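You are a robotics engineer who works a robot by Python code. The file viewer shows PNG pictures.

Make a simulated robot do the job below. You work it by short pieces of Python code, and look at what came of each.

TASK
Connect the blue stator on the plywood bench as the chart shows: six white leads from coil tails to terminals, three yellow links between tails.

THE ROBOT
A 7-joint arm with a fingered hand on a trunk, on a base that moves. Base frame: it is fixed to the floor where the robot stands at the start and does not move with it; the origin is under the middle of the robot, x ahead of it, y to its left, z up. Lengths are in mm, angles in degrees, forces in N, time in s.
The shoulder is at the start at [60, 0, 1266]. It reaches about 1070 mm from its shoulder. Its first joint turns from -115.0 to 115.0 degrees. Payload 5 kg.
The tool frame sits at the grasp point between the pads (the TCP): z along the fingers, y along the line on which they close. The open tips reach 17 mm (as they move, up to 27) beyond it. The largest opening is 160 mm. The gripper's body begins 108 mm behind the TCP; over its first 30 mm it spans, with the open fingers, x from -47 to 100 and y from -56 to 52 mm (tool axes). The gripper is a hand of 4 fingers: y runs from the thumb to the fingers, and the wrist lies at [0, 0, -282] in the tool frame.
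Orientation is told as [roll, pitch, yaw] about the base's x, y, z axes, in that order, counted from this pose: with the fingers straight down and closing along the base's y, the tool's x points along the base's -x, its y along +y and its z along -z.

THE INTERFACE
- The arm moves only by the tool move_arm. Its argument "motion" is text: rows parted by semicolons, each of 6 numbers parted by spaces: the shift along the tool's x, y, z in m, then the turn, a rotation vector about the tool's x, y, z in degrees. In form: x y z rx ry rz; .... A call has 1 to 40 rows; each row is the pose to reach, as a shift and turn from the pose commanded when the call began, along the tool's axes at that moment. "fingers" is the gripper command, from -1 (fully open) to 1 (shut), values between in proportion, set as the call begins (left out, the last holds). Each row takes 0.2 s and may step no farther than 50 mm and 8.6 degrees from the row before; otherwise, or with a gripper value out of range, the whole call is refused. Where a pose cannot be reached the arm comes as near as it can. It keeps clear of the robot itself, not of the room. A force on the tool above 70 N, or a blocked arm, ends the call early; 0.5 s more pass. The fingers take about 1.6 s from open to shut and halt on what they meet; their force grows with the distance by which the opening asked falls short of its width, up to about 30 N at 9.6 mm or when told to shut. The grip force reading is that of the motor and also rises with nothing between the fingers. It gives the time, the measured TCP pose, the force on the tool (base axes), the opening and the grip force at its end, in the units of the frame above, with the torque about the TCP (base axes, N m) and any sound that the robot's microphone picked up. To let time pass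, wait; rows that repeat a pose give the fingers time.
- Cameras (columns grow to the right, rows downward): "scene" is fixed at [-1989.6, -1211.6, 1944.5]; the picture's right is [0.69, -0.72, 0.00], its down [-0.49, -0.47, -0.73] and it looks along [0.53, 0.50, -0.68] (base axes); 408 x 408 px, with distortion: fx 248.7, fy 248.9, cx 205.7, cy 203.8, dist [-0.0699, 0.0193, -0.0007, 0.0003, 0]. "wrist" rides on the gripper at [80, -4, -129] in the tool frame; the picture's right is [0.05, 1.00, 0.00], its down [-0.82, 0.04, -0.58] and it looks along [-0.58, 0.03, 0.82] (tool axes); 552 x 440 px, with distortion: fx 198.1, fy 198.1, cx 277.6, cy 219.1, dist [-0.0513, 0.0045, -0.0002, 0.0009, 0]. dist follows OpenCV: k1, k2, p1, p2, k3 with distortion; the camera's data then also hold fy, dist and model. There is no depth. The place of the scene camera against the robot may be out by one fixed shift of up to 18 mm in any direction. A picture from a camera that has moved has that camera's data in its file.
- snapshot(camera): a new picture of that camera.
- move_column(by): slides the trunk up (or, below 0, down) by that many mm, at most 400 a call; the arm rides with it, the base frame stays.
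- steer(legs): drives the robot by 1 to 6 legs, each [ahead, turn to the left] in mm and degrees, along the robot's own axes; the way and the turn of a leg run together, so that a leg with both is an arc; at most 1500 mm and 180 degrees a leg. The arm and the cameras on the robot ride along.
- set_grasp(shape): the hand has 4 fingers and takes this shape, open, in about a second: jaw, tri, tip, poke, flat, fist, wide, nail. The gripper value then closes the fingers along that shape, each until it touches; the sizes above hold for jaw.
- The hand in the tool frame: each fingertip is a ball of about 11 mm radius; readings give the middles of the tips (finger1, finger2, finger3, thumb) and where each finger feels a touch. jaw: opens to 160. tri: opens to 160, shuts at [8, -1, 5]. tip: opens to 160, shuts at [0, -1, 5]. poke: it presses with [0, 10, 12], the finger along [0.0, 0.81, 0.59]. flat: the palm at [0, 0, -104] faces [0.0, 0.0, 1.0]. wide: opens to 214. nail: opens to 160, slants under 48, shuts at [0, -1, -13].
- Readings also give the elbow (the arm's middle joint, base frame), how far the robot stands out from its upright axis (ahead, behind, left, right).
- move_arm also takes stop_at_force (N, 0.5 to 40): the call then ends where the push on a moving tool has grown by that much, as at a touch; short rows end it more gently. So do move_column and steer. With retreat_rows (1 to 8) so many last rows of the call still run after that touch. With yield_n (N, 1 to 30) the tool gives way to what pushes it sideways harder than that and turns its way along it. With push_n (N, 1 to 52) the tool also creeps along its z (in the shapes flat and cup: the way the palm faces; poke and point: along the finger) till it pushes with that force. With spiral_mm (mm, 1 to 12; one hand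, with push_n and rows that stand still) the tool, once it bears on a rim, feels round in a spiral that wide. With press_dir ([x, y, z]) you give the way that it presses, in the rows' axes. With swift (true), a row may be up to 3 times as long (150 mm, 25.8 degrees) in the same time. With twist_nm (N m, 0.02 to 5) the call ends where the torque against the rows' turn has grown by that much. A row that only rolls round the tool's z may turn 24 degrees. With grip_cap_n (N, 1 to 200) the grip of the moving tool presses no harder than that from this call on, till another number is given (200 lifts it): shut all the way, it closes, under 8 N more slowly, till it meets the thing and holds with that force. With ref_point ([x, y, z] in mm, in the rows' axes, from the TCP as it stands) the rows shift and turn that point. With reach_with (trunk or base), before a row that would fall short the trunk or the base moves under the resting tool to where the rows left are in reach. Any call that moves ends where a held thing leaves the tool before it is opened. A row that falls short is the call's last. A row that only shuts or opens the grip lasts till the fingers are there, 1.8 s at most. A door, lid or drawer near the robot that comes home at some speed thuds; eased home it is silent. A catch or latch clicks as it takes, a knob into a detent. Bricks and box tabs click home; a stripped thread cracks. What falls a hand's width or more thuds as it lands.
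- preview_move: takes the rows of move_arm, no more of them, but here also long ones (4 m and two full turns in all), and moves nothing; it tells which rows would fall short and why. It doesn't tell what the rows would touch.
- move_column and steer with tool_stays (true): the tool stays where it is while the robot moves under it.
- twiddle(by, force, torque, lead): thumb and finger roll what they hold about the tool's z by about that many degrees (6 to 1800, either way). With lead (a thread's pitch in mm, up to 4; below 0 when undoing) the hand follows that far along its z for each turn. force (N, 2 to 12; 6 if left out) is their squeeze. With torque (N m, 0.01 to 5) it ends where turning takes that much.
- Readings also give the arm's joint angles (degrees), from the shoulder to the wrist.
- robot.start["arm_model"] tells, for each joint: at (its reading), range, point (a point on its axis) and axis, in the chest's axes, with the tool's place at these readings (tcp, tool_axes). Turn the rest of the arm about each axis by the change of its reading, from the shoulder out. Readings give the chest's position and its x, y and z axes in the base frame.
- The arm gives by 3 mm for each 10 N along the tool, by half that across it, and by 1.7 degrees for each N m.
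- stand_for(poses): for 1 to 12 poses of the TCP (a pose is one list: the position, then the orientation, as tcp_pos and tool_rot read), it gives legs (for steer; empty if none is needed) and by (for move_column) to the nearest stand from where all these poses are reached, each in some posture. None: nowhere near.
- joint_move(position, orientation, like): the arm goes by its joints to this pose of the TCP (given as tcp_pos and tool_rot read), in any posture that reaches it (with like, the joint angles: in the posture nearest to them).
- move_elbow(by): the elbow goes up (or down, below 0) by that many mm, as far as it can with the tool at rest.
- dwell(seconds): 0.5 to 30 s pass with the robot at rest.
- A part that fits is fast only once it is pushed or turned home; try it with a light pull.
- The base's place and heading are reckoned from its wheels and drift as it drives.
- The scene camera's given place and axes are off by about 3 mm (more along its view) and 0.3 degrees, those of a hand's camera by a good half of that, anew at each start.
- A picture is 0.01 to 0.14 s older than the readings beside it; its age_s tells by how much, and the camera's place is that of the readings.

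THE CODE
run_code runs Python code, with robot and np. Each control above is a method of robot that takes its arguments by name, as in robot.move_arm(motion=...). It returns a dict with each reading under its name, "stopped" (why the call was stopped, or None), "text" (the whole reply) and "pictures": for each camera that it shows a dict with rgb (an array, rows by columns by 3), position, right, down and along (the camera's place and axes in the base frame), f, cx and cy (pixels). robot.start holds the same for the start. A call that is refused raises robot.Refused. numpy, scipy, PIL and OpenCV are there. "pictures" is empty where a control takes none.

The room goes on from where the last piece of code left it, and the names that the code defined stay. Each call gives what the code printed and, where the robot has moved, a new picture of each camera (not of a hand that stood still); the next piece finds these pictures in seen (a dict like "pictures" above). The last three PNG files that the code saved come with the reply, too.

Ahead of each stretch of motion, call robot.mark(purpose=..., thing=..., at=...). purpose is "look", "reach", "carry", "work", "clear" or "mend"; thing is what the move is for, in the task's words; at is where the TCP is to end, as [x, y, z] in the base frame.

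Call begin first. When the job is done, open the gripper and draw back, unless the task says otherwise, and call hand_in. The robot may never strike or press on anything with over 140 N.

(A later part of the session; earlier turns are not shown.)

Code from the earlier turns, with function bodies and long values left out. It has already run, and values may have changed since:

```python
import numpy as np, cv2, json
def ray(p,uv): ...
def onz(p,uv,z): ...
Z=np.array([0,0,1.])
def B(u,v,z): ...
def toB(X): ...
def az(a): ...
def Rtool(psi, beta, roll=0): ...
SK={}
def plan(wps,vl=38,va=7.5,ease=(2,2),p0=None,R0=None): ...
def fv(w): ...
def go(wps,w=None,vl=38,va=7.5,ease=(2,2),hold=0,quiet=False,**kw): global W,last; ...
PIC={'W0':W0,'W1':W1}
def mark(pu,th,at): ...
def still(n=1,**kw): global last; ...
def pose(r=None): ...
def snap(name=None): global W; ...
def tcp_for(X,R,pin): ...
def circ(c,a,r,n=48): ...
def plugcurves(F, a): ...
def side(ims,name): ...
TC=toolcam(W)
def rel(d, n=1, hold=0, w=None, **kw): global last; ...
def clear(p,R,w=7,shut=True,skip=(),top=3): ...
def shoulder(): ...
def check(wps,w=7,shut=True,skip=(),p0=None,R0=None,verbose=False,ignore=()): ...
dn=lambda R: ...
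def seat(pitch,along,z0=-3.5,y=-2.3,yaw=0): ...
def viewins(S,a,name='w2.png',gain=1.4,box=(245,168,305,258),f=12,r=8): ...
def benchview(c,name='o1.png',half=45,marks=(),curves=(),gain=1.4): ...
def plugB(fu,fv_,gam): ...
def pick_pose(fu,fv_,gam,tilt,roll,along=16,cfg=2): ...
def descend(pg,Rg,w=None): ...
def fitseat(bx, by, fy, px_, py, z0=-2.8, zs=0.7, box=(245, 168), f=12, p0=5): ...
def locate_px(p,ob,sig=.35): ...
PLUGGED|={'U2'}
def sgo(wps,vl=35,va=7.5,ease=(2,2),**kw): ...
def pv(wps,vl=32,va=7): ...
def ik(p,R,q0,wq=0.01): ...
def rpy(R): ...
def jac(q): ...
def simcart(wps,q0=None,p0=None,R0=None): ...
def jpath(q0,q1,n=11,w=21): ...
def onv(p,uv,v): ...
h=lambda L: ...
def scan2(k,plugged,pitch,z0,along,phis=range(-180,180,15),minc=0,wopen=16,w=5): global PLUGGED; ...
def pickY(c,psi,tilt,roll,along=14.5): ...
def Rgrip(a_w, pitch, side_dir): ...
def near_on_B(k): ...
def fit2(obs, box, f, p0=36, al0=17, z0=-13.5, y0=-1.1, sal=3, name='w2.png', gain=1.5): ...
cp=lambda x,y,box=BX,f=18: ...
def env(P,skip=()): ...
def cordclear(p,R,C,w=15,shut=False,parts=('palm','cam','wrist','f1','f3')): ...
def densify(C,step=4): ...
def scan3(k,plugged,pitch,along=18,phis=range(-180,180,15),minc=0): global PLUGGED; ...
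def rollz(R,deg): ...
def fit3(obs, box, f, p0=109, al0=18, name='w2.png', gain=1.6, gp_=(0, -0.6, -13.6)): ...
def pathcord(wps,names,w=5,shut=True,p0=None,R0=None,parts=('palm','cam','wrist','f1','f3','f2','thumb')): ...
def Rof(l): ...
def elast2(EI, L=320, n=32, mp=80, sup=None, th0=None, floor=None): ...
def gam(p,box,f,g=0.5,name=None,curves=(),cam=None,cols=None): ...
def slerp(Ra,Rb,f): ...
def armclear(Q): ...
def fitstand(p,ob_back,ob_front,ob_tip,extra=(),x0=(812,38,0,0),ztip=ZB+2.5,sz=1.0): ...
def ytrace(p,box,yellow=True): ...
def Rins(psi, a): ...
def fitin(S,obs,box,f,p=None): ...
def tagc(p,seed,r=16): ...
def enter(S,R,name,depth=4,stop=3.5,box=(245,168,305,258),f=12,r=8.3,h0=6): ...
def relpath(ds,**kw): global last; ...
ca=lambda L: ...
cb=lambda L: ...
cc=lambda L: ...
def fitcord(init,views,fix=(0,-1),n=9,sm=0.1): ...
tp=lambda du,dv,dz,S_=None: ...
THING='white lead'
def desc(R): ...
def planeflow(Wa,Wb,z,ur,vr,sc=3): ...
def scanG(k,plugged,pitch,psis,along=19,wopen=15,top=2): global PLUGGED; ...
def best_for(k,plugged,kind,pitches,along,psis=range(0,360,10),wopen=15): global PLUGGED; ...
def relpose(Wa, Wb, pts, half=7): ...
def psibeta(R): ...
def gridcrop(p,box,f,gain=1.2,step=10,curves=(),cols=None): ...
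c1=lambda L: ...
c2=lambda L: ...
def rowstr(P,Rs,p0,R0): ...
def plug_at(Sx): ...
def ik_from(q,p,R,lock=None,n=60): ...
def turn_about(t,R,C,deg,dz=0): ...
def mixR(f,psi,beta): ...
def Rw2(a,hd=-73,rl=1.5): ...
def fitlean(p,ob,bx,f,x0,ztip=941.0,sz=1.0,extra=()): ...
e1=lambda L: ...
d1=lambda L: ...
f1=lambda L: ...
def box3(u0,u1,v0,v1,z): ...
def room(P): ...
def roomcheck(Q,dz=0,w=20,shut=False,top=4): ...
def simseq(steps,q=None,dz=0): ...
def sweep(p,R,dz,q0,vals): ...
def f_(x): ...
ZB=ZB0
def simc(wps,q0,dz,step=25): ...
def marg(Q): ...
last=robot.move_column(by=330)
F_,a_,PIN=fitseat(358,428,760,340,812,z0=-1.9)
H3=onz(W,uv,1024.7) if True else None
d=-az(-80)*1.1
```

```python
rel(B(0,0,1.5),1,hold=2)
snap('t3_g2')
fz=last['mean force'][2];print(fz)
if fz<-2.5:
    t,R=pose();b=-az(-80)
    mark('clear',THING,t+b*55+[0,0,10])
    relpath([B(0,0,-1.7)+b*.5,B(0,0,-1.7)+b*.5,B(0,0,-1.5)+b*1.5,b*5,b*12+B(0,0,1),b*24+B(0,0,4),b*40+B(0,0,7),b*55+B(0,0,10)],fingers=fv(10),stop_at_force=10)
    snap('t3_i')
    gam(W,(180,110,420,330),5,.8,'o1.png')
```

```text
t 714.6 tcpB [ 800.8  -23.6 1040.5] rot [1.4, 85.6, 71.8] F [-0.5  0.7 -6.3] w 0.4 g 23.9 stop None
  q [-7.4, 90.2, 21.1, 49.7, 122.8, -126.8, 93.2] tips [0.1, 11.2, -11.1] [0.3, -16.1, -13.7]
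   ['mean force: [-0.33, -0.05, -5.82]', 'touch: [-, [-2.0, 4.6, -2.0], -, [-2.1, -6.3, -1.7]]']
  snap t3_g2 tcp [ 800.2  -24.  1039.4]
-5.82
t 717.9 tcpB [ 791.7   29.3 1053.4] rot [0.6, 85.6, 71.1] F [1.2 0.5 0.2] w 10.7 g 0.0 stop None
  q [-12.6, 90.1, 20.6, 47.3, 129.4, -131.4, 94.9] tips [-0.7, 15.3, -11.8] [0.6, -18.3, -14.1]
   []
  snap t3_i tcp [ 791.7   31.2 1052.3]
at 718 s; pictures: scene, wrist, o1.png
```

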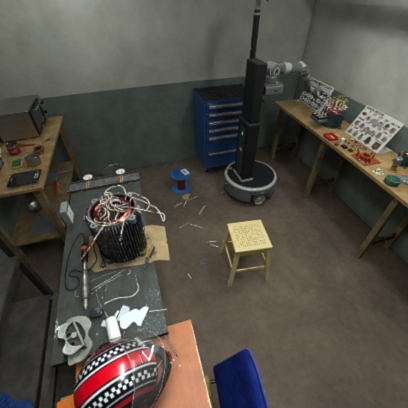

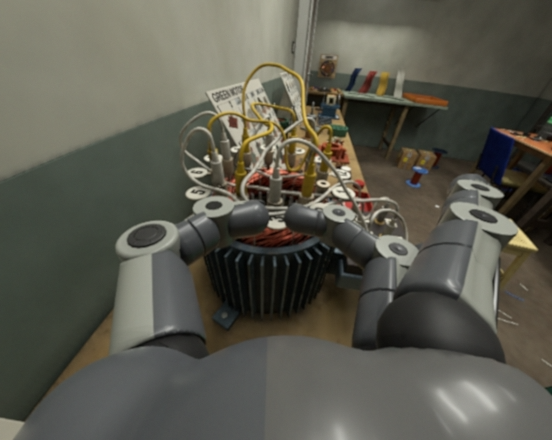

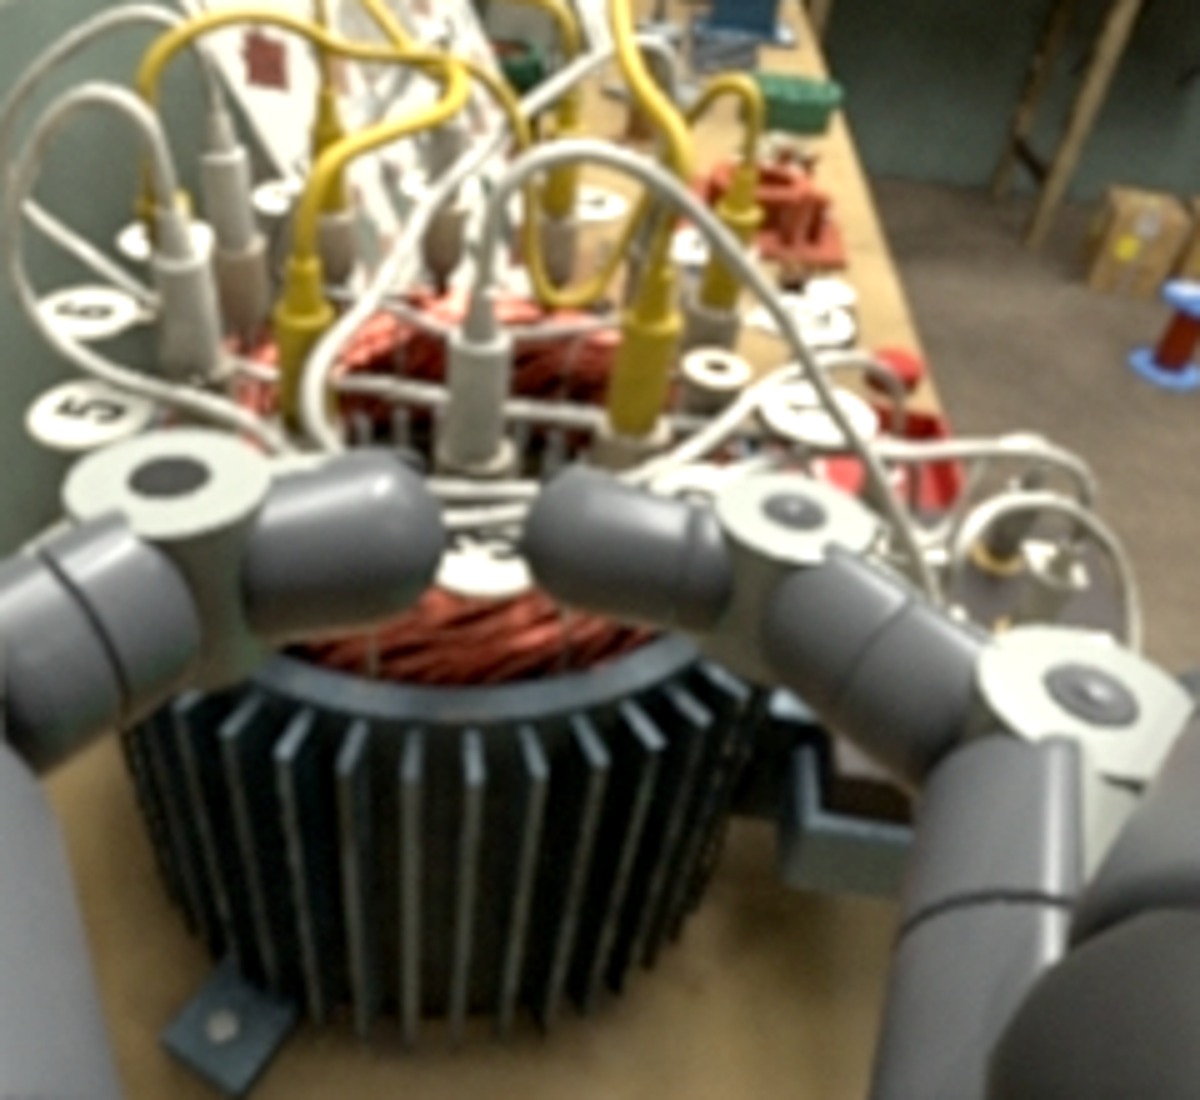

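```python
t,R=pose()
f=PIC['t3_h0'];Wn=W;W=f
benchview((851,100),'o1.png',half=35,curves=plugB(851,89,-90));W=Wn
pg,Rg=pick_pose(851,89,-90,8,10,15.5,cfg=2)
print(toB(pg),psibeta(Rg),clear(pg,Rg,w=18,shut=False,top=5))
wp=[(B(775,95,1035),Rtool(-65,55)),(B(775,135,985),Rtool(-25,20)),(B(805,135,925),Rtool(35,0,5)),(pg+B(-8,5,58),Rtool(80,-7,10)),(pg+[0,0,36],Rg)]
check(wp,w=18,shut=False)
Q=simc(wp+[(pg,Rg)],last['joint angles'],0);print(marg(Q),Q[-1].round())
print(simseq([wp]),pv(wp+[(pg,Rg)]))
```

```text
[852.99308637 104.0824807  822.6242213 ] (np.float64(90.0), np.float64(-8.1), np.float64(10.0)) [(0.4, 'thumb', 'bench'), (18.0, 'f1', 'chart'), (56.1, 'palm', 'stator'), (67.2, 'f1', 'wall'), (72.9, 'palm', 'tags')]
n 68 wrist dist 601 741 min at 24 [(-16.4, 'f3', 'stator', 45), (6.0, 'f3', 'coil', 44), (10.2, 'f1', 'tags', 33), (15.9, 'f1', 'tails', 35), (19.7, 'f1', 'chart', 67)]
(np.float64(36.28688423357261), (np.int64(0), np.int64(4))) [  15.  105.   73.   44.  100.  -75. -121.]
  q [  18.  102.   73.   50.  101.  -78. -118.] elbow [ 477.  -30. 1269.] n 82
[(-23, 'f3', 'stator', 53), (20, 'f1', 'chart', 81), (34, 'f1', 'box', 32), (36, 'thumb', 'benchtop', 81), (67, 'f1', 'wall', 81)] (33, 'every row is in reach')
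at 718 s; pictures: scene, wrist, o1.png
```

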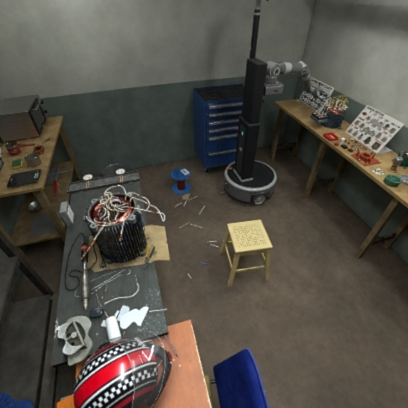

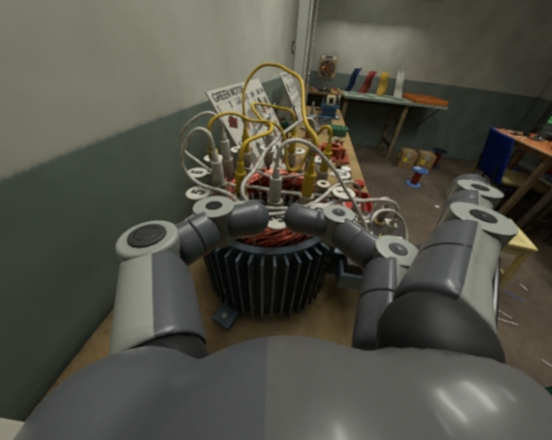

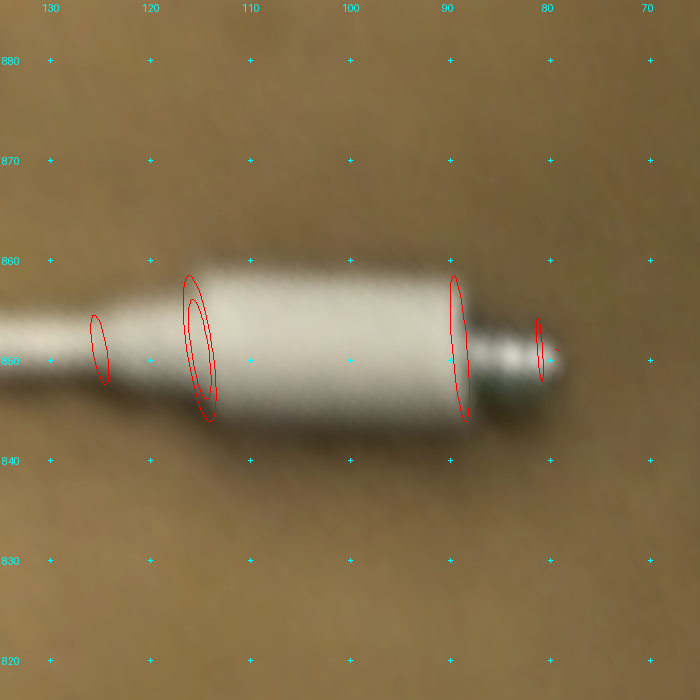

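```python
wp=[(B(772,110,1035),Rtool(-65,55)),(B(765,172,990),Rtool(-28,20)),(B(778,185,940),Rtool(22,2,4)),(B(815,142,895),Rtool(64,-6,8)),(pg+[0,0,36],Rg)]
check(wp,w=18,shut=False)
Q=simc(wp+[(pg,Rg)],last['joint angles'],0);print(marg(Q),Q[-1].round())
print(simseq([wp]),pv(wp+[(pg,Rg)]))
```

```text
n 69 wrist dist 605 741 min at 24 [(19.5, 'f1', 'chart', 67), (34.1, 'f3', 'stator', 48), (36.4, 'thumb', 'bench', 68), (38.2, 'f1', 'tags', 34), (56.5, 'f1', 'coil', 36)]
(np.float64(36.096870780883336), (np.int64(0), np.int64(4))) [  16.  105.   74.   44.   98.  -76. -121.]
  q [  18.  102.   75.   50.  100.  -79. -118.] elbow [ 476.  -31. 1265.] n 82
[(18, 'f2', 'stator', 0), (20, 'f1', 'chart', 81), (36, 'thumb', 'benchtop', 81), (44, 'f3', 'box', 0), (67, 'f1', 'wall', 81)] (33, 'every row is in reach')
at 718 s; pictures: scene, wrist
```

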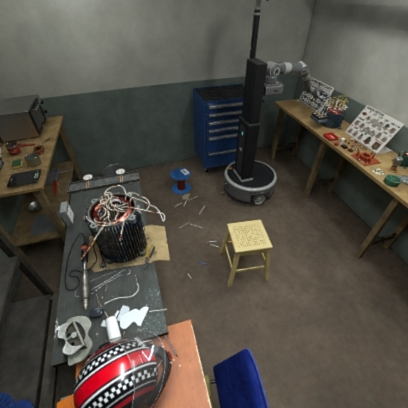

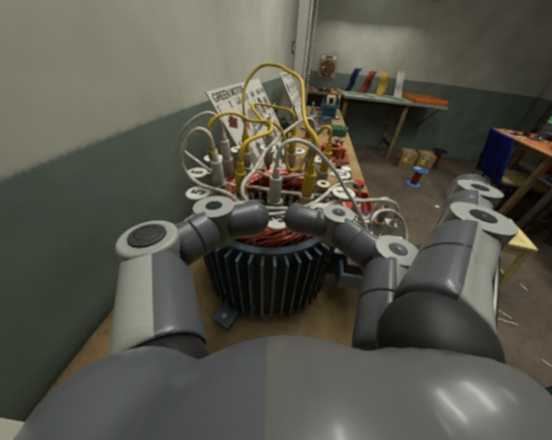

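```python
mark('reach',THING,pg)
sgo(wp,vl=32,va=7,w=19,ease=(2,3))
snap('u1n_h')
benchview((851,102),'o1.png',half=35,curves=plugB(851,89,-90))
```

```text
t 724.6 tcpB [854.1 100.8 858.3] rot [10.1, -7.6, -121.2] F [-0.2 -0.1  0.5] w 19.3 g 0.0 stop None
  q [18.1, 102.6, 75.2, 49.0, 99.4, -79.6, -118.2] tips [0.0, 20.1, -11.5] [0.0, -22.2, -14.0]
  rows 32 err [ 1.1 -3.2 -0.3] [ 0.24 -0.15 -0.3 ]
   ["joints allow a turn about the tool's z of: [310.0, -50.0]"]
  snap u1n_h tcp [854.9 102.5 858.7]
at 725 s; pictures: scene, wrist, o1.png
```

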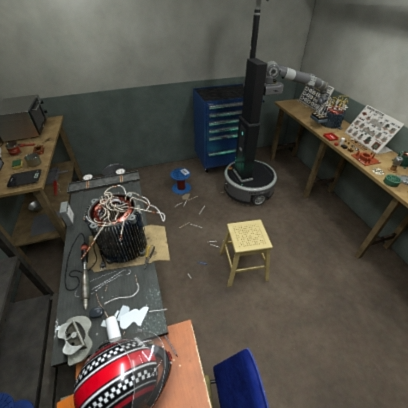

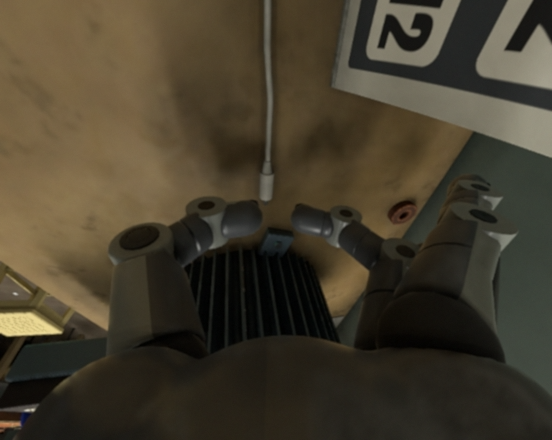

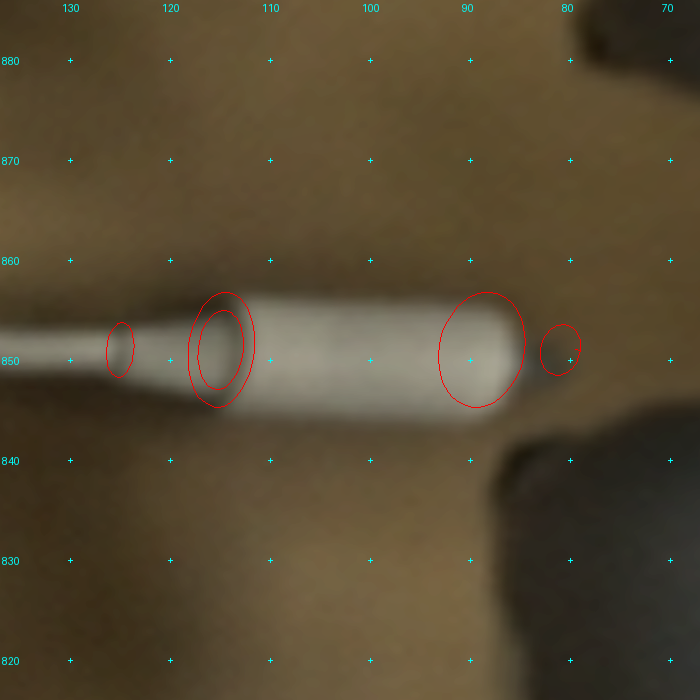

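```python
ring=toB(onz(W,np.array([402,212]),ZB+5));print(ring.round())
pg,Rg=pick_pose(849.8,89.7,-91.5,8,10,15.5,cfg=2)
for q_ in [(-30,125,-14.6),(-30,96,4)]: print(toB(pg+Rg@q_).round())
assert np.linalg.norm(toB(pg+Rg@[-30,96,4])[:2]-ring[:2])>35
descend(pg,Rg)
snap('u1n_d')
gam(W,(245,168,315,238),12,0.7,'o1.png')
```

```text
[1013.   54.  826.]
[971.  74. 863.]
[946.  72. 840.]
   ["joints allow a turn about the tool's z of: [290.0, -50.0]"]
t 727.2 tcpB [851.  104.5 823.3] rot [10.1, -7.7, -122.4] F [-1.1  0.3  2.7] w 19.6 g 0.0 stop stopped in row 4: the force on the tool changed by as much as was asked; the commanded pose now lies on the row's line, as far along as the tool got
  q [15.5, 105.5, 74.2, 44.0, 98.4, -76.2, -119.3] tips [0.0, 20.1, -11.5] [0.1, -21.3, -13.8]
  rows 4 err [-1.2 -0.2  6.7] [ 0.15 -0.1  -0.  ]
   ['touch: [-, -, -, [5.4, -23.0, -2.6]]', "joints allow a turn about the tool's z of: [290.0, -50.0]", "stopped in row 4: the force on the tool changed by as much as was asked; the commanded pose now lies on the row's line, as far along as the tool got"]
  expected z 822.6 torque [0.02, 0.06, -0.05] [[30.2, 124.0, -15.3], [0.0, 20.1, -11.5], [-29.4, 123.8, -15.3], [0.1, -21.3, -13.8]]
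  snap u1n_d tcp [851.4 105.  822.6]
at 727 s; pictures: scene, wrist, o1.png
```

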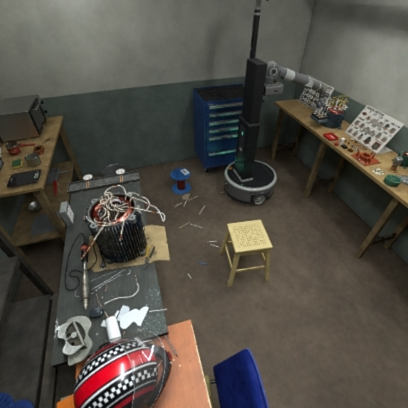

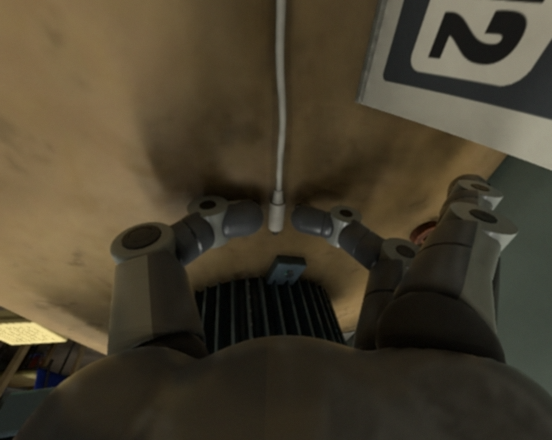

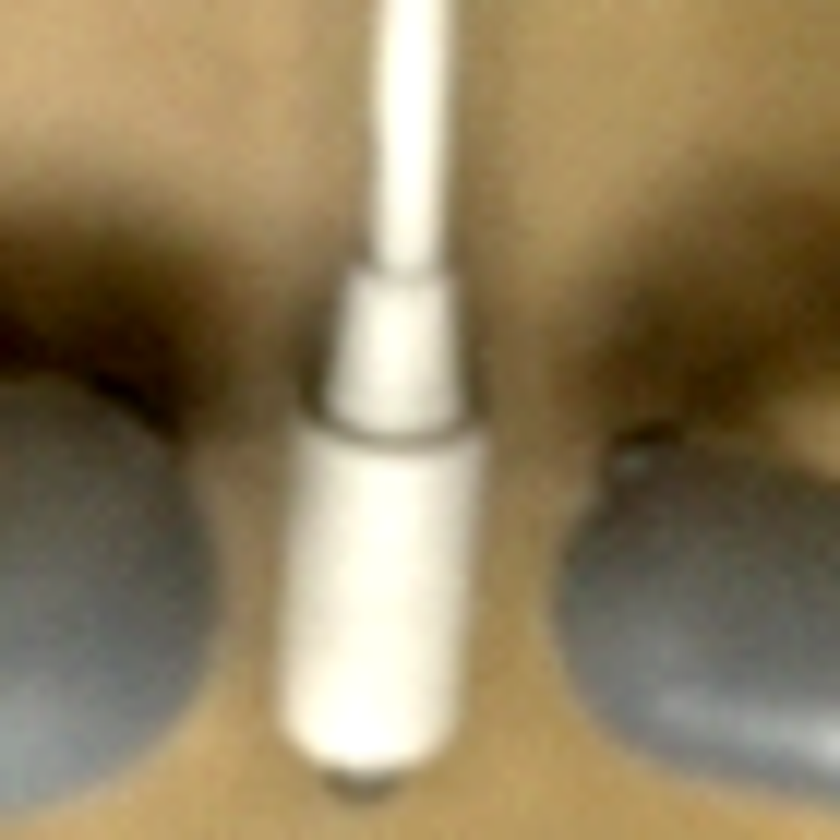

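```python
still(3,fingers=1,push_n=4,press_dir=dn(Rg),grip_cap_n=7)
print(last['fingertips'])
if last['width']>3.4:
    mark('carry',THING,pose()[0]+[0,0,40])
    rel(B(-4,3,40),5,fingers=1,grip_cap_n=9)
snap('u1n_l')
gam(W,(245,168,315,238),12,0.7,'o1.png')
```

```text
t 729.3 tcpB [851.  104.6 820.1] rot [10.1, -7.6, -122.6] F [-0.7  0.4  5.6] w 4.3 g 7.2 stop None
  q [15.3, 105.6, 74.2, 43.5, 98.3, -75.9, -119.6] tips [0.1, 12.4, -12.4] [-0.6, -16.3, -15.0]
   ['touch: [-, [-2.0, 4.2, -6.2], -, [-0.7, -9.7, -5.3]]']
[[30.1, 96.7, 4.4], [0.1, 12.4, -12.4], [-30.7, 96.5, 3.1], [-0.6, -16.3, -15.0]]
t 730.8 tcpB [847.2 108.5 858.2] rot [10.2, -7.7, -122.6] F [ 0.1  0.5 -0.9] w 2.8 g 9.3 stop None
  q [18.4, 101.8, 73.6, 51.2, 100.0, -79.3, -114.9] tips [0.4, 10.9, -10.6] [0.1, -15.6, -14.1]
   ['touch: [-, [-2.7, 4.0, -3.8], -, [-2.8, -7.9, -5.2]]']
  snap u1n_l tcp [847.5 108.6 857.4]
at 731 s; pictures: scene, wrist, o1.png
```

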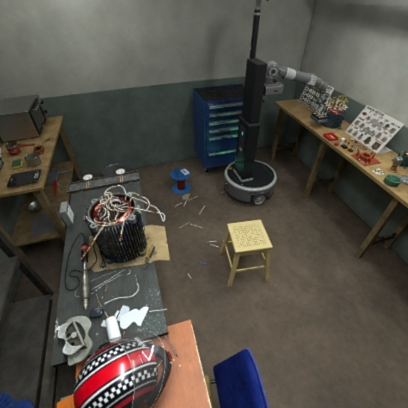

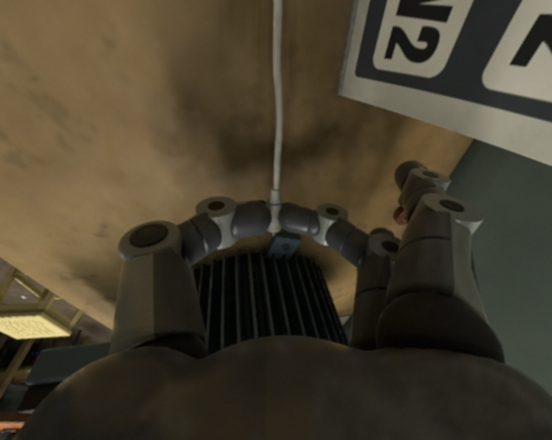

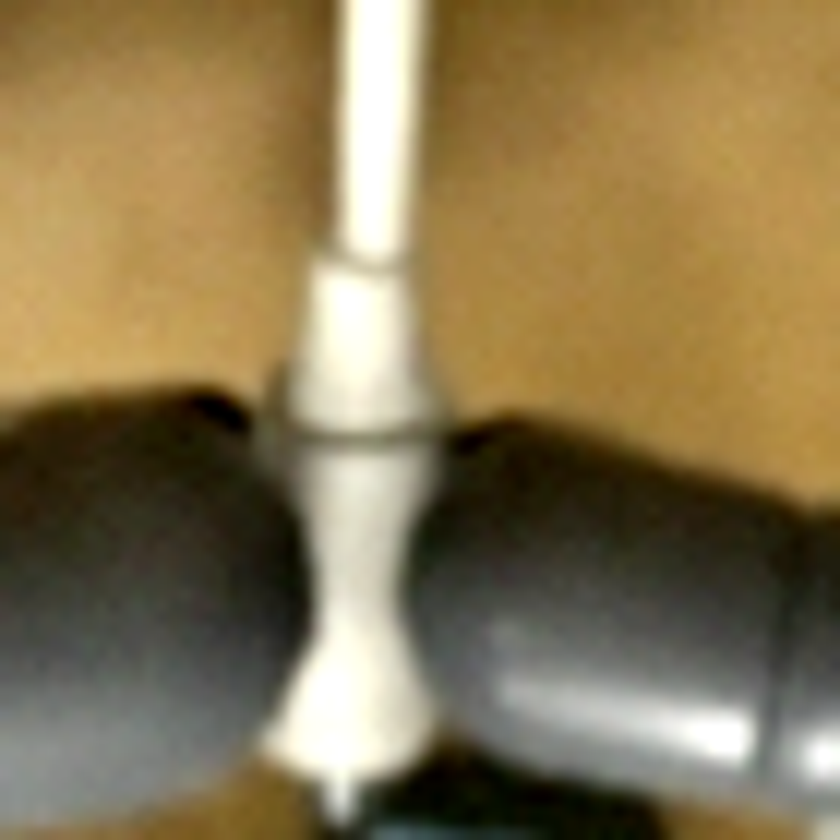

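```python
F_,a_,PIN=fitseat(358,452,782,338,830,z0=-2.2)
t,R=pose()
Rv=Rins(-65,a_)
pU=tcp_for(B(641.3,-50.3,938.8),Rv,PIN)
def mx(f,psi,beta): return slerp(slerp(R,Rv,f),Rtool(psi,beta),.5)
wp=[(B(815,140,900),Rtool(66,-6,8)),(B(770,178,945),Rtool(22,5,4)),(B(715,150,990),Rtool(-28,28)),(B(660,85,1012),Rtool(-58,60)),(pU+B(-16,62,45),Rv)]
check(wp+[(pU,Rv)],w=3,skip=('U1',))
Q=simc(wp+[(pU,Rv)],last['joint angles'],0);print(marg(Q),Q[-1].round())
print(simseq([wp]),pv(wp+[(pU,Rv)]));print(len(plan(wp,26,5.6,(1,3))[0]))
```

```text
seat pitch,along,z0,y,yaw [ 4.5 17.6 -2.3 -2.8 -0. ] res [ 0.   0.3 -1.1  0.   0.8]
n 69 wrist dist 519 734 min at 47 [(15.0, 'thumb', 'board', 68), (18.2, 'thumb', 'plugW2', 68), (18.5, 'f1', 'chart', 0), (29.0, 'f2', 'plugV1', 68), (33.1, 'thumb', 'box', 68)]
(np.float64(38.39755840758494), (np.int64(28), np.int64(3))) [  -6.   83.   14.   96.  116. -122.  127.]
  q [ -13.   77.   16.  100.  126. -125.  128.] elbow [ 477.  146. 1410.] n 77
[(19, 'f1', 'chart', 0), (22, 'f3', 'stator', 24), (25, 'f2', 'box', 76), (42, 'thumb', 'benchtop', 0), (74, 'f1', 'wall', 0)] (32, 'every row is in reach')
37
at 731 s; pictures: scene, wrist
```

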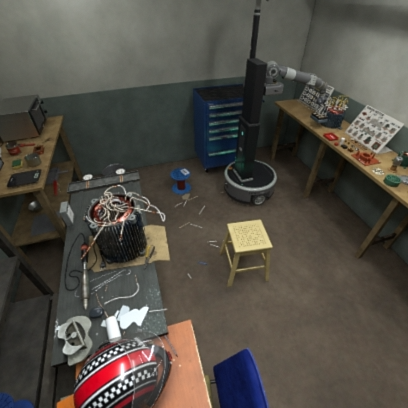

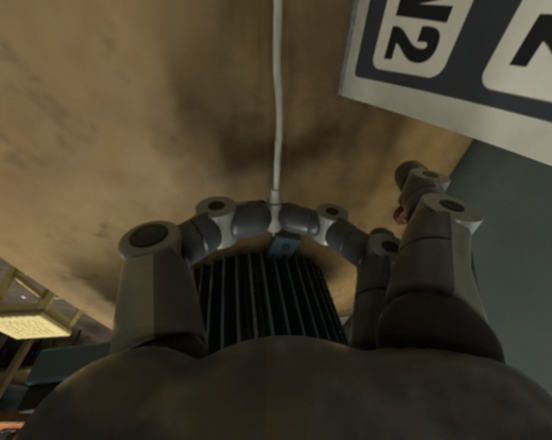

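```python
mark('carry',THING,wp[-1][0])
sgo(wp,vl=26,va=5.6,ease=(1,3))
snap('u1n_a')
print(last.get('touch'))
gam(W,(245,168,315,238),12,0.7,'o1.png',curves=plugcurves(F_,a_),cam=TC)
gam(W,(150,90,400,330),5,0.8,'o2.png',curves=[circ(SK['U1']-[0,0,2.5],Z,8.3)])
```

```text
t 738.6 tcpB [ 624.9    8.3 1013.6] rot [0.6, 85.4, 86.6] F [ 0.5 -0.5  0.3] w 2.7 g 8.9 stop None
  q [-12.4, 76.2, 16.2, 101.1, 125.3, -125.3, 128.5] tips [0.4, 10.9, -10.6] [0.1, -15.6, -14.1]
  rows 37 err [ 1.2 -0.1  2.4] [0.1  0.04 0.5 ]
   ['touch: [-, [-2.9, 4.0, -4.1], -, [-2.3, -7.4, -3.7]]', "joints allow a turn about the tool's z of: [100.0, -320.0]"]
  snap u1n_a tcp [ 622.9    8.9 1013.9]
[None, [-2.9, 4.0, -4.1], None, [-2.3, -7.4, -3.7]]
at 739 s; pictures: scene, wrist, o1.png, o2.png
```

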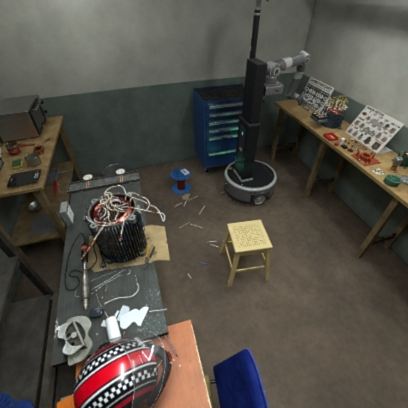

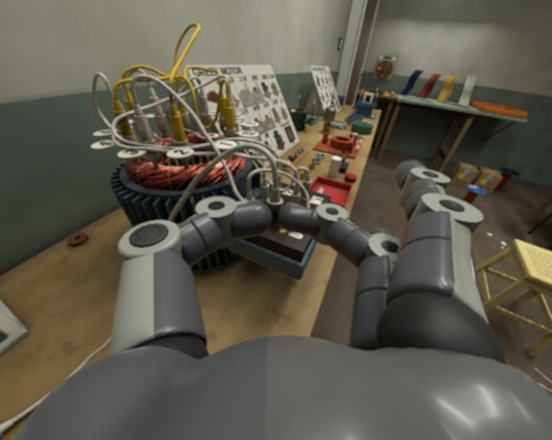

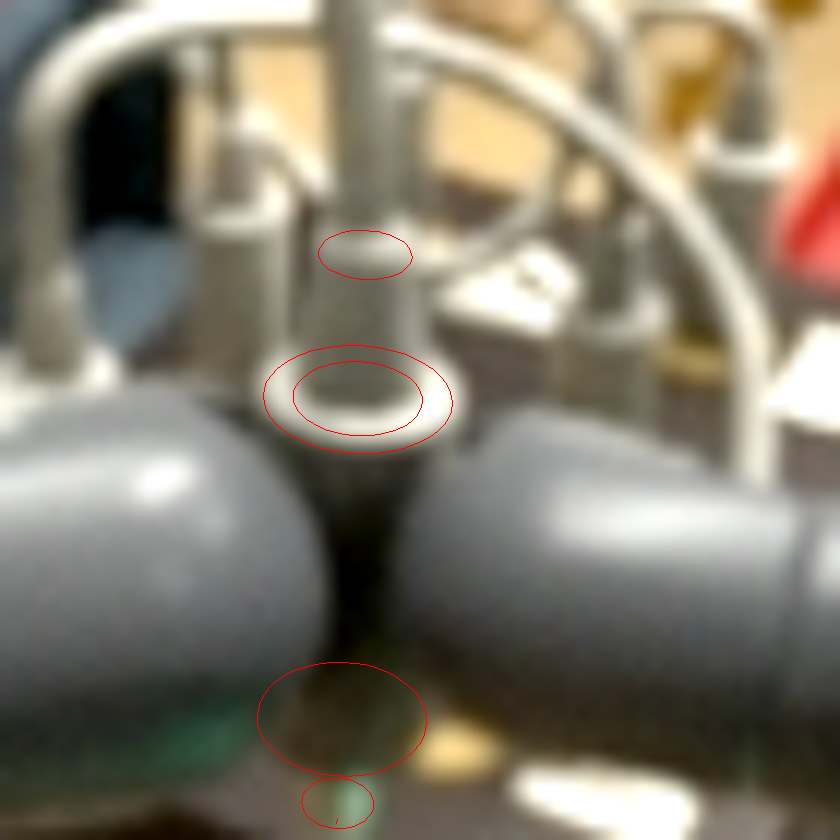

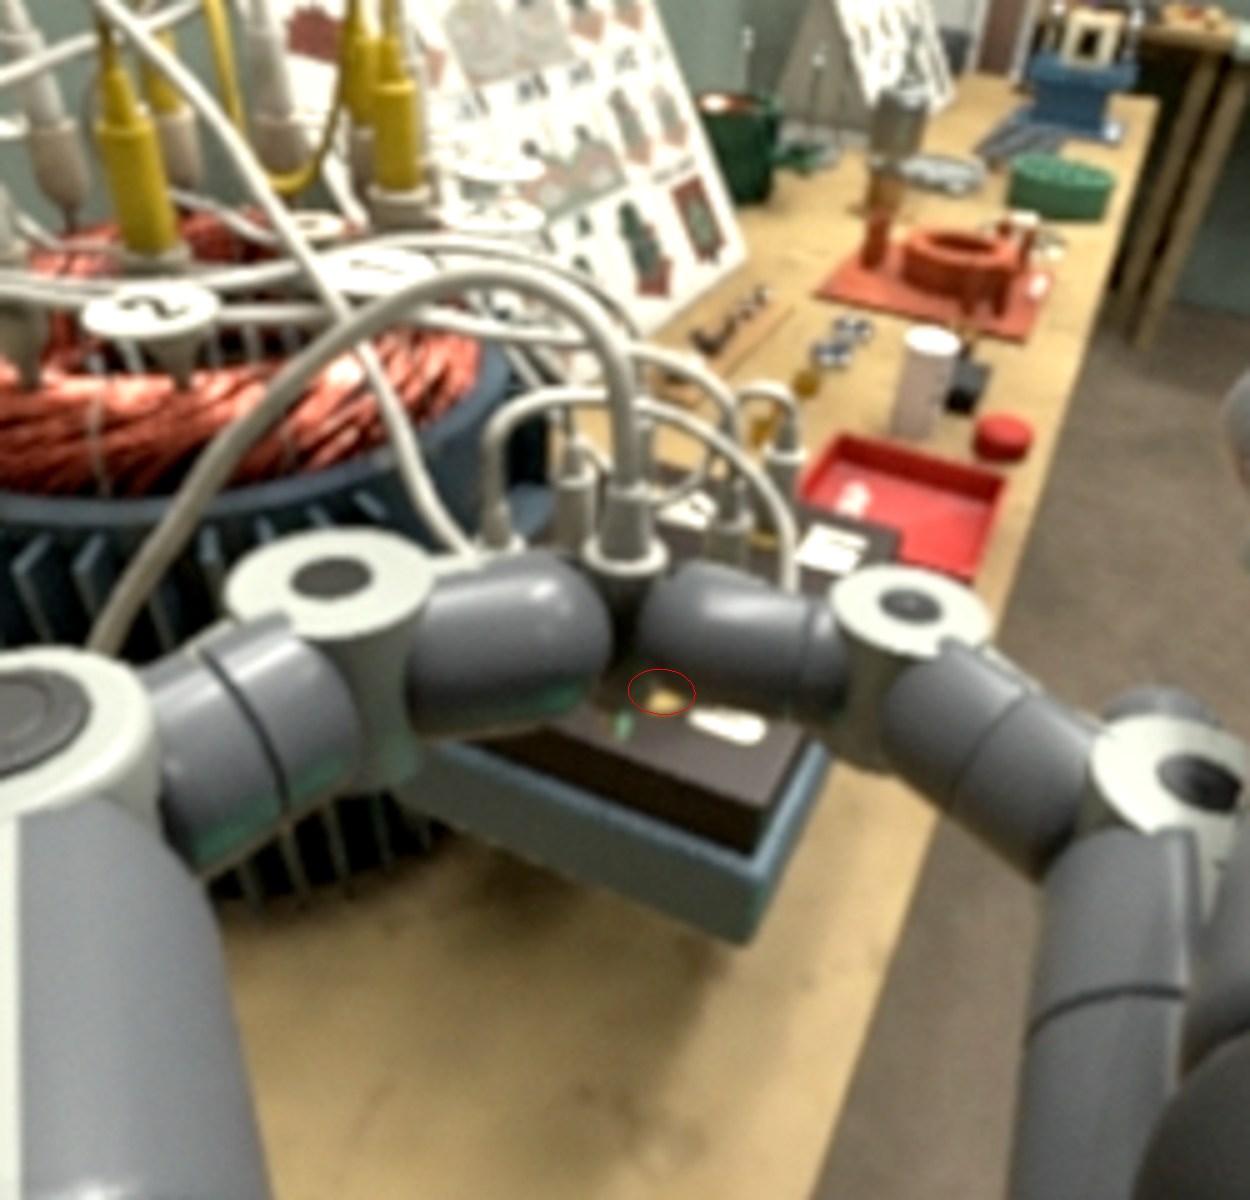

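```python
t,R=pose()
F_,a_,PIN=fitseat(360,452,780,340,832,z0=-2.1)
Rv=Rins(-65,a_)
pU=tcp_for(B(641.3,-50.3,938.8),Rv,PIN)
wp=[(pU-az(-65)*68+[0,0,8],Rv)]
check(wp,w=3)
mark('carry',THING,wp[-1][0])
sgo(wp,vl=14,va=3,ease=(1,2))
snap('u1n_b')
gam(W,(200,100,360,260),7,0.8,'o2.png',curves=[circ(SK['U1']-[0,0,2.5],Z,8.3)])
```

```text
seat pitch,along,z0,y,yaw [ 4.3 17.7 -2.1 -2.7  0. ] res [ 0.   0.2 -0.7  0.   0.5]
n 3 wrist dist 560 572 min at 0 [(45.2, 'f2', 'board', 2), (55.5, 'f2', 'box', 2), (85.1, 'thumb', 'plugW2', 1), (97.2, 'f2', 'plugV1', 2), (100.4, 'thumb', 'tags', 0)]
t 740.1 tcpB [613.2   7.1 973.5] rot [-2.0, 86.0, 83.4] F [ 0.8  0.9 -0.7] w 2.7 g 9.0 stop None
  q [-14.1, 81.5, 14.7, 97.5, 125.6, -124.7, 130.6] tips [0.4, 10.9, -10.6] [0.1, -15.6, -14.1]
  rows 5 err [ 2.2 -1.2 -0.8] [-0.3  -0.08 -0.11]
   ['touch: [-, [-2.8, 3.4, -3.7], -, [-2.0, -6.8, -3.7]]', "joints allow a turn about the tool's z of: [90.0, -320.0]"]
  snap u1n_b tcp [611.7   8.7 973.7]
at 740 s; pictures: scene, wrist, o2.png
```

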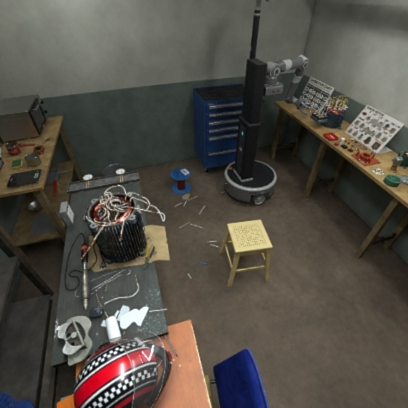

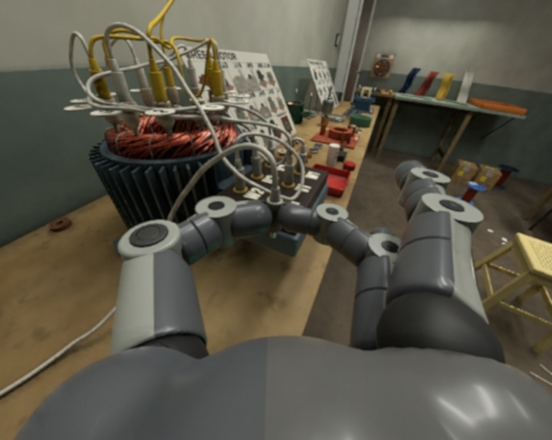

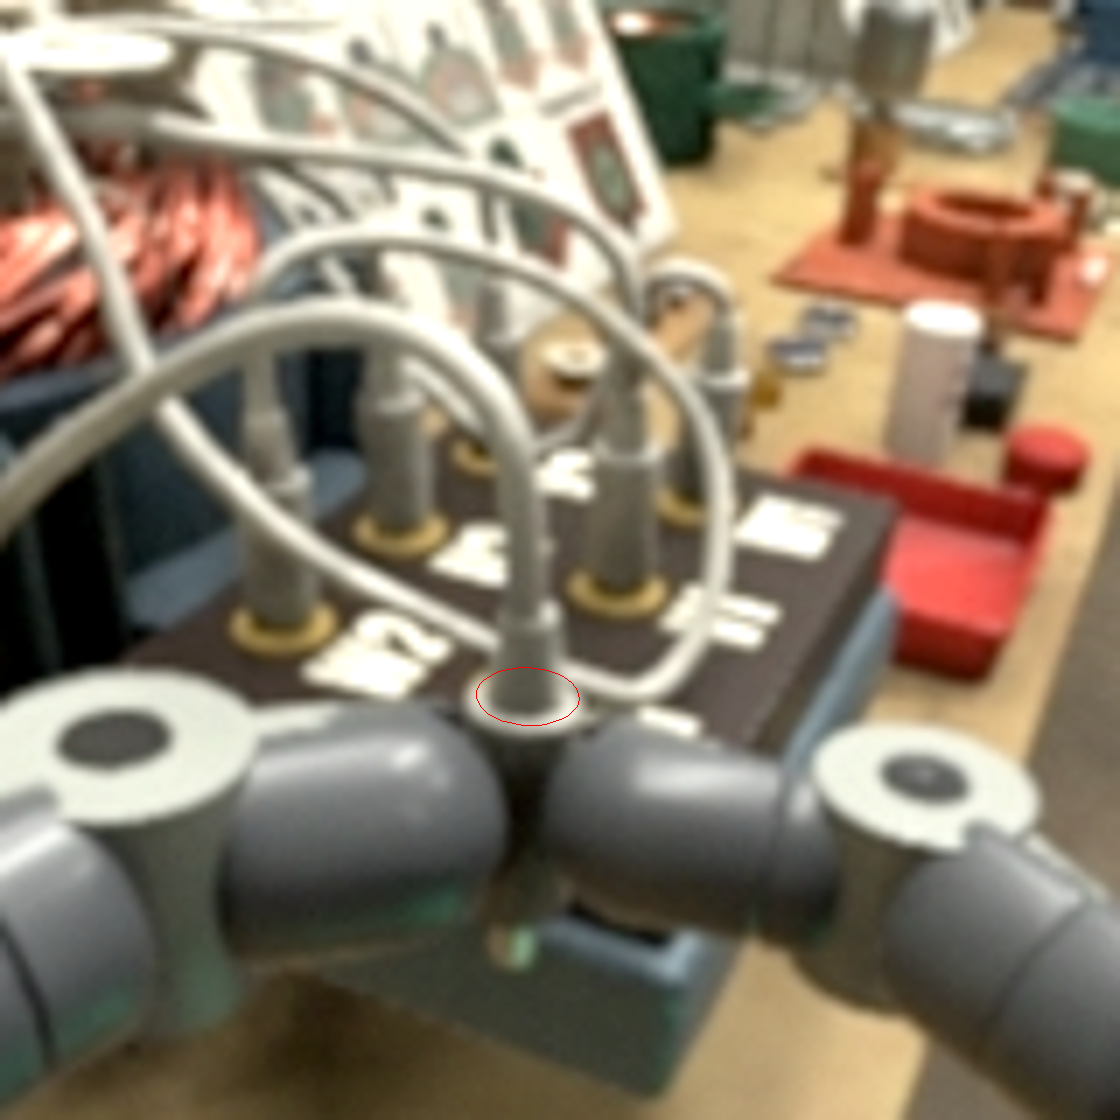

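```python
box=(200,100,360,260)
ob={'W2':cp(283,622,box,7),'V1':cp(617,586,box,7),'U2':cp(401,528,box,7)}
LOC=locate_px(W,ob)
print(toB(LOC['U1']))
gam(W,(225,160,315,215),16,0.8,'o1.png',curves=[circ(LOC[k],Z,8.4) for k in ['W2','V1','U2','U1']])
for px in [(250,490),(330,560),(400,592),(490,638),(570,675),(640,690),(690,650)]:
    print(px,[toB(onz(W,cp(*px,box,7),z)).round().tolist() for z in (939,944,950,957)])
# upper run from two views
A=PIC['u1n_a'];bA=(150,90,400,330)
def tri(p1,u1,p2,u2):
    r1,r2=ray(p1,u1),ray(p2,u2);s=np.linalg.lstsq(np.c_[r1,-r2],p2['position']-p1['position'],rcond=None)[0]
    X1=p1['position']+r1*s[0];X2=p2['position']+r2*s[1];return toB((X1+X2)/2).round(1),np.linalg.norm(X1-X2).round(1)
print('top',tri(A,cp(575,394,bA,5),W,cp(385,238,box,7)),'right leg',tri(A,cp(791,555,bA,5),W,cp(722,510,box,7)))
```

```text
shift [ 0.8  1.4 -1.3] [ 0.03 -0.    0.03] res {'W2': [0.0, -0.1], 'V1': [-0.0, 0.1], 'U2': [0.0, -0.0]}
[641.81539408 -48.59413498 939.89027375]
(250, 490) [[722.0, -89.0, 939.0], [715.0, -81.0, 944.0], [708.0, -71.0, 950.0], [699.0, -59.0, 957.0]]
(330, 560) [[692.0, -73.0, 939.0], [687.0, -65.0, 944.0], [681.0, -55.0, 950.0], [674.0, -44.0, 957.0]]
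(400, 592) [[675.0, -69.0, 939.0], [671.0, -61.0, 944.0], [665.0, -52.0, 950.0], [659.0, -41.0, 957.0]]
(490, 638) [[654.0, -63.0, 939.0], [650.0, -55.0, 944.0], [646.0, -46.0, 950.0], [641.0, -36.0, 957.0]]
(570, 675) [[637.0, -59.0, 939.0], [634.0, -52.0, 944.0], [631.0, -43.0, 950.0], [627.0, -33.0, 957.0]]
(640, 690) [[626.0, -60.0, 939.0], [623.0, -53.0, 944.0], [620.0, -44.0, 950.0], [617.0, -34.0, 957.0]]
(690, 650) [[623.0, -76.0, 939.0], [620.0, -68.0, 944.0], [618.0, -59.0, 950.0], [614.0, -48.0, 957.0]]
top (array([680.7, -76.2, 997.4]), np.float64(0.9)) right leg (array([ 627.8, -103.2,  952.4]), np.float64(1.0))
at 740 s; pictures: o1.png
```

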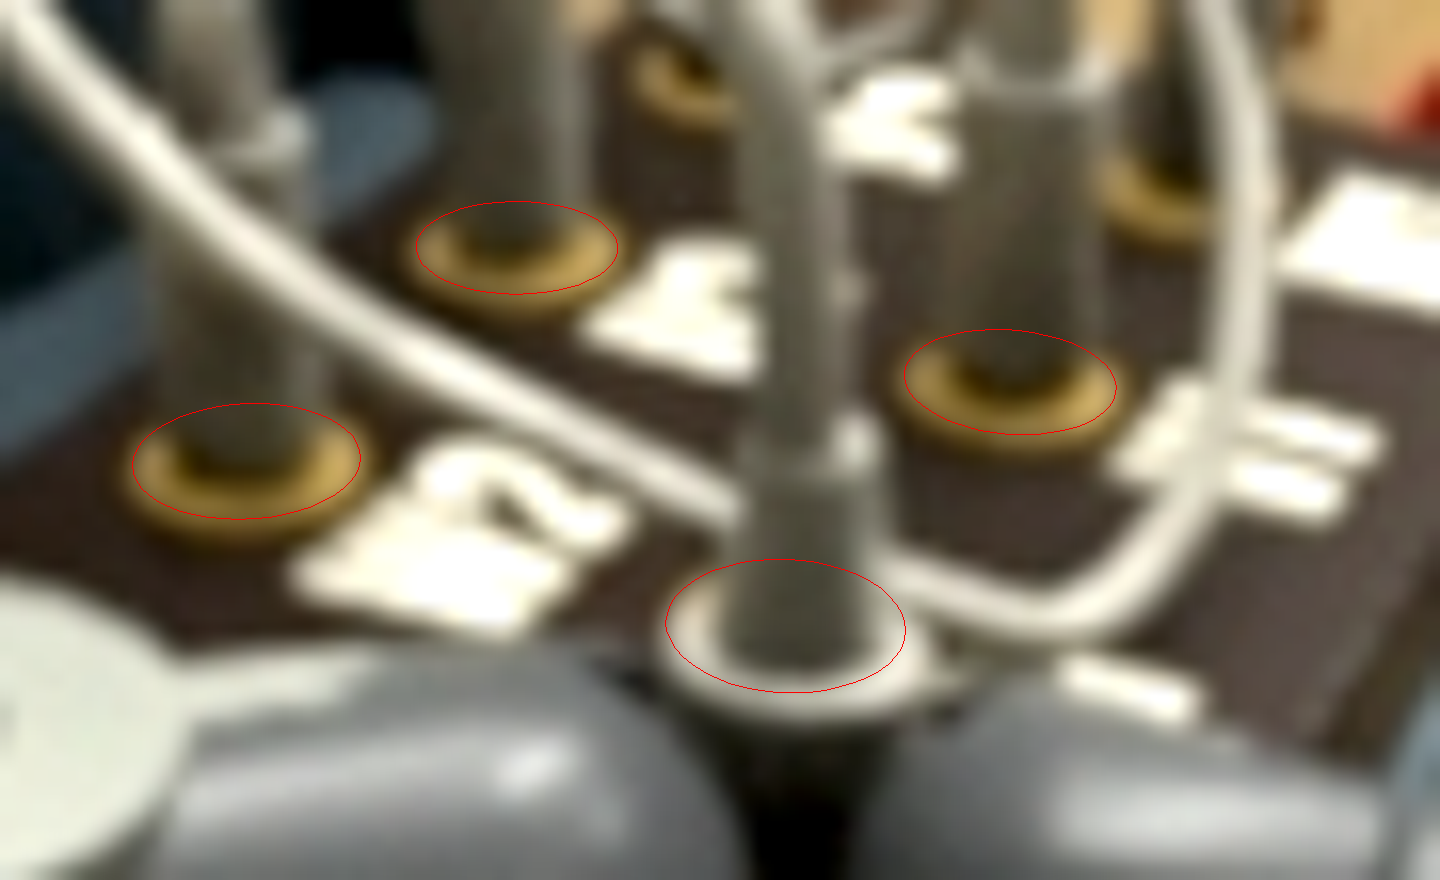

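```python
HU=B(641.8,-49.2,939.3)
pU=tcp_for(HU,Rv,PIN)
wp=[(pU-az(-65)*28+[0,0,4.5],Rv),(pU+az(-65)*0.5+[0,0,3.2],Rv)]
mark('carry',THING,wp[-1][0])
go(wp,vl=5,va=3,ease=(0,2),stop_at_force=3)
snap('u1n_c')
print(last.get('touch'))
side([viewins(HU,a_,None,r=8.4,gain=1.3,box=(235,168,320,268),f=10),gam(W,(235,168,320,268),10,.6)],'w2.png')
```

```text
t 743.4 tcpB [640.6 -53.5 969.9] rot [3.6, 85.6, 88.9] F [-0.   0.1 -0.6] w 2.9 g 9.0 stop None
  q [-6.3, 81.8, 13.9, 97.1, 116.0, -121.9, 126.7] tips [0.4, 10.9, -10.6] [0.1, -15.6, -14.1]
  rows 15 err [ 0.1 -0.8 -0.1] [ 0.12  0.3  -0.19]
   ['touch: [-, [-3.2, 3.7, -3.5], -, [-2.3, -6.8, -4.1]]', "joints allow a turn about the tool's z of: [50.0, -320.0]"]
  snap u1n_c tcp [638.6 -53.3 969.1]
[None, [-3.2, 3.7, -3.5], None, [-2.3, -6.8, -4.1]]
hole-pin (bench) [ 1.8  1.  -2.3] tool [-2.3 -2.1 -0. ] axis tilt [-0.006 -0.    -1.   ]
at 743 s; pictures: scene, wrist, w2.png
```

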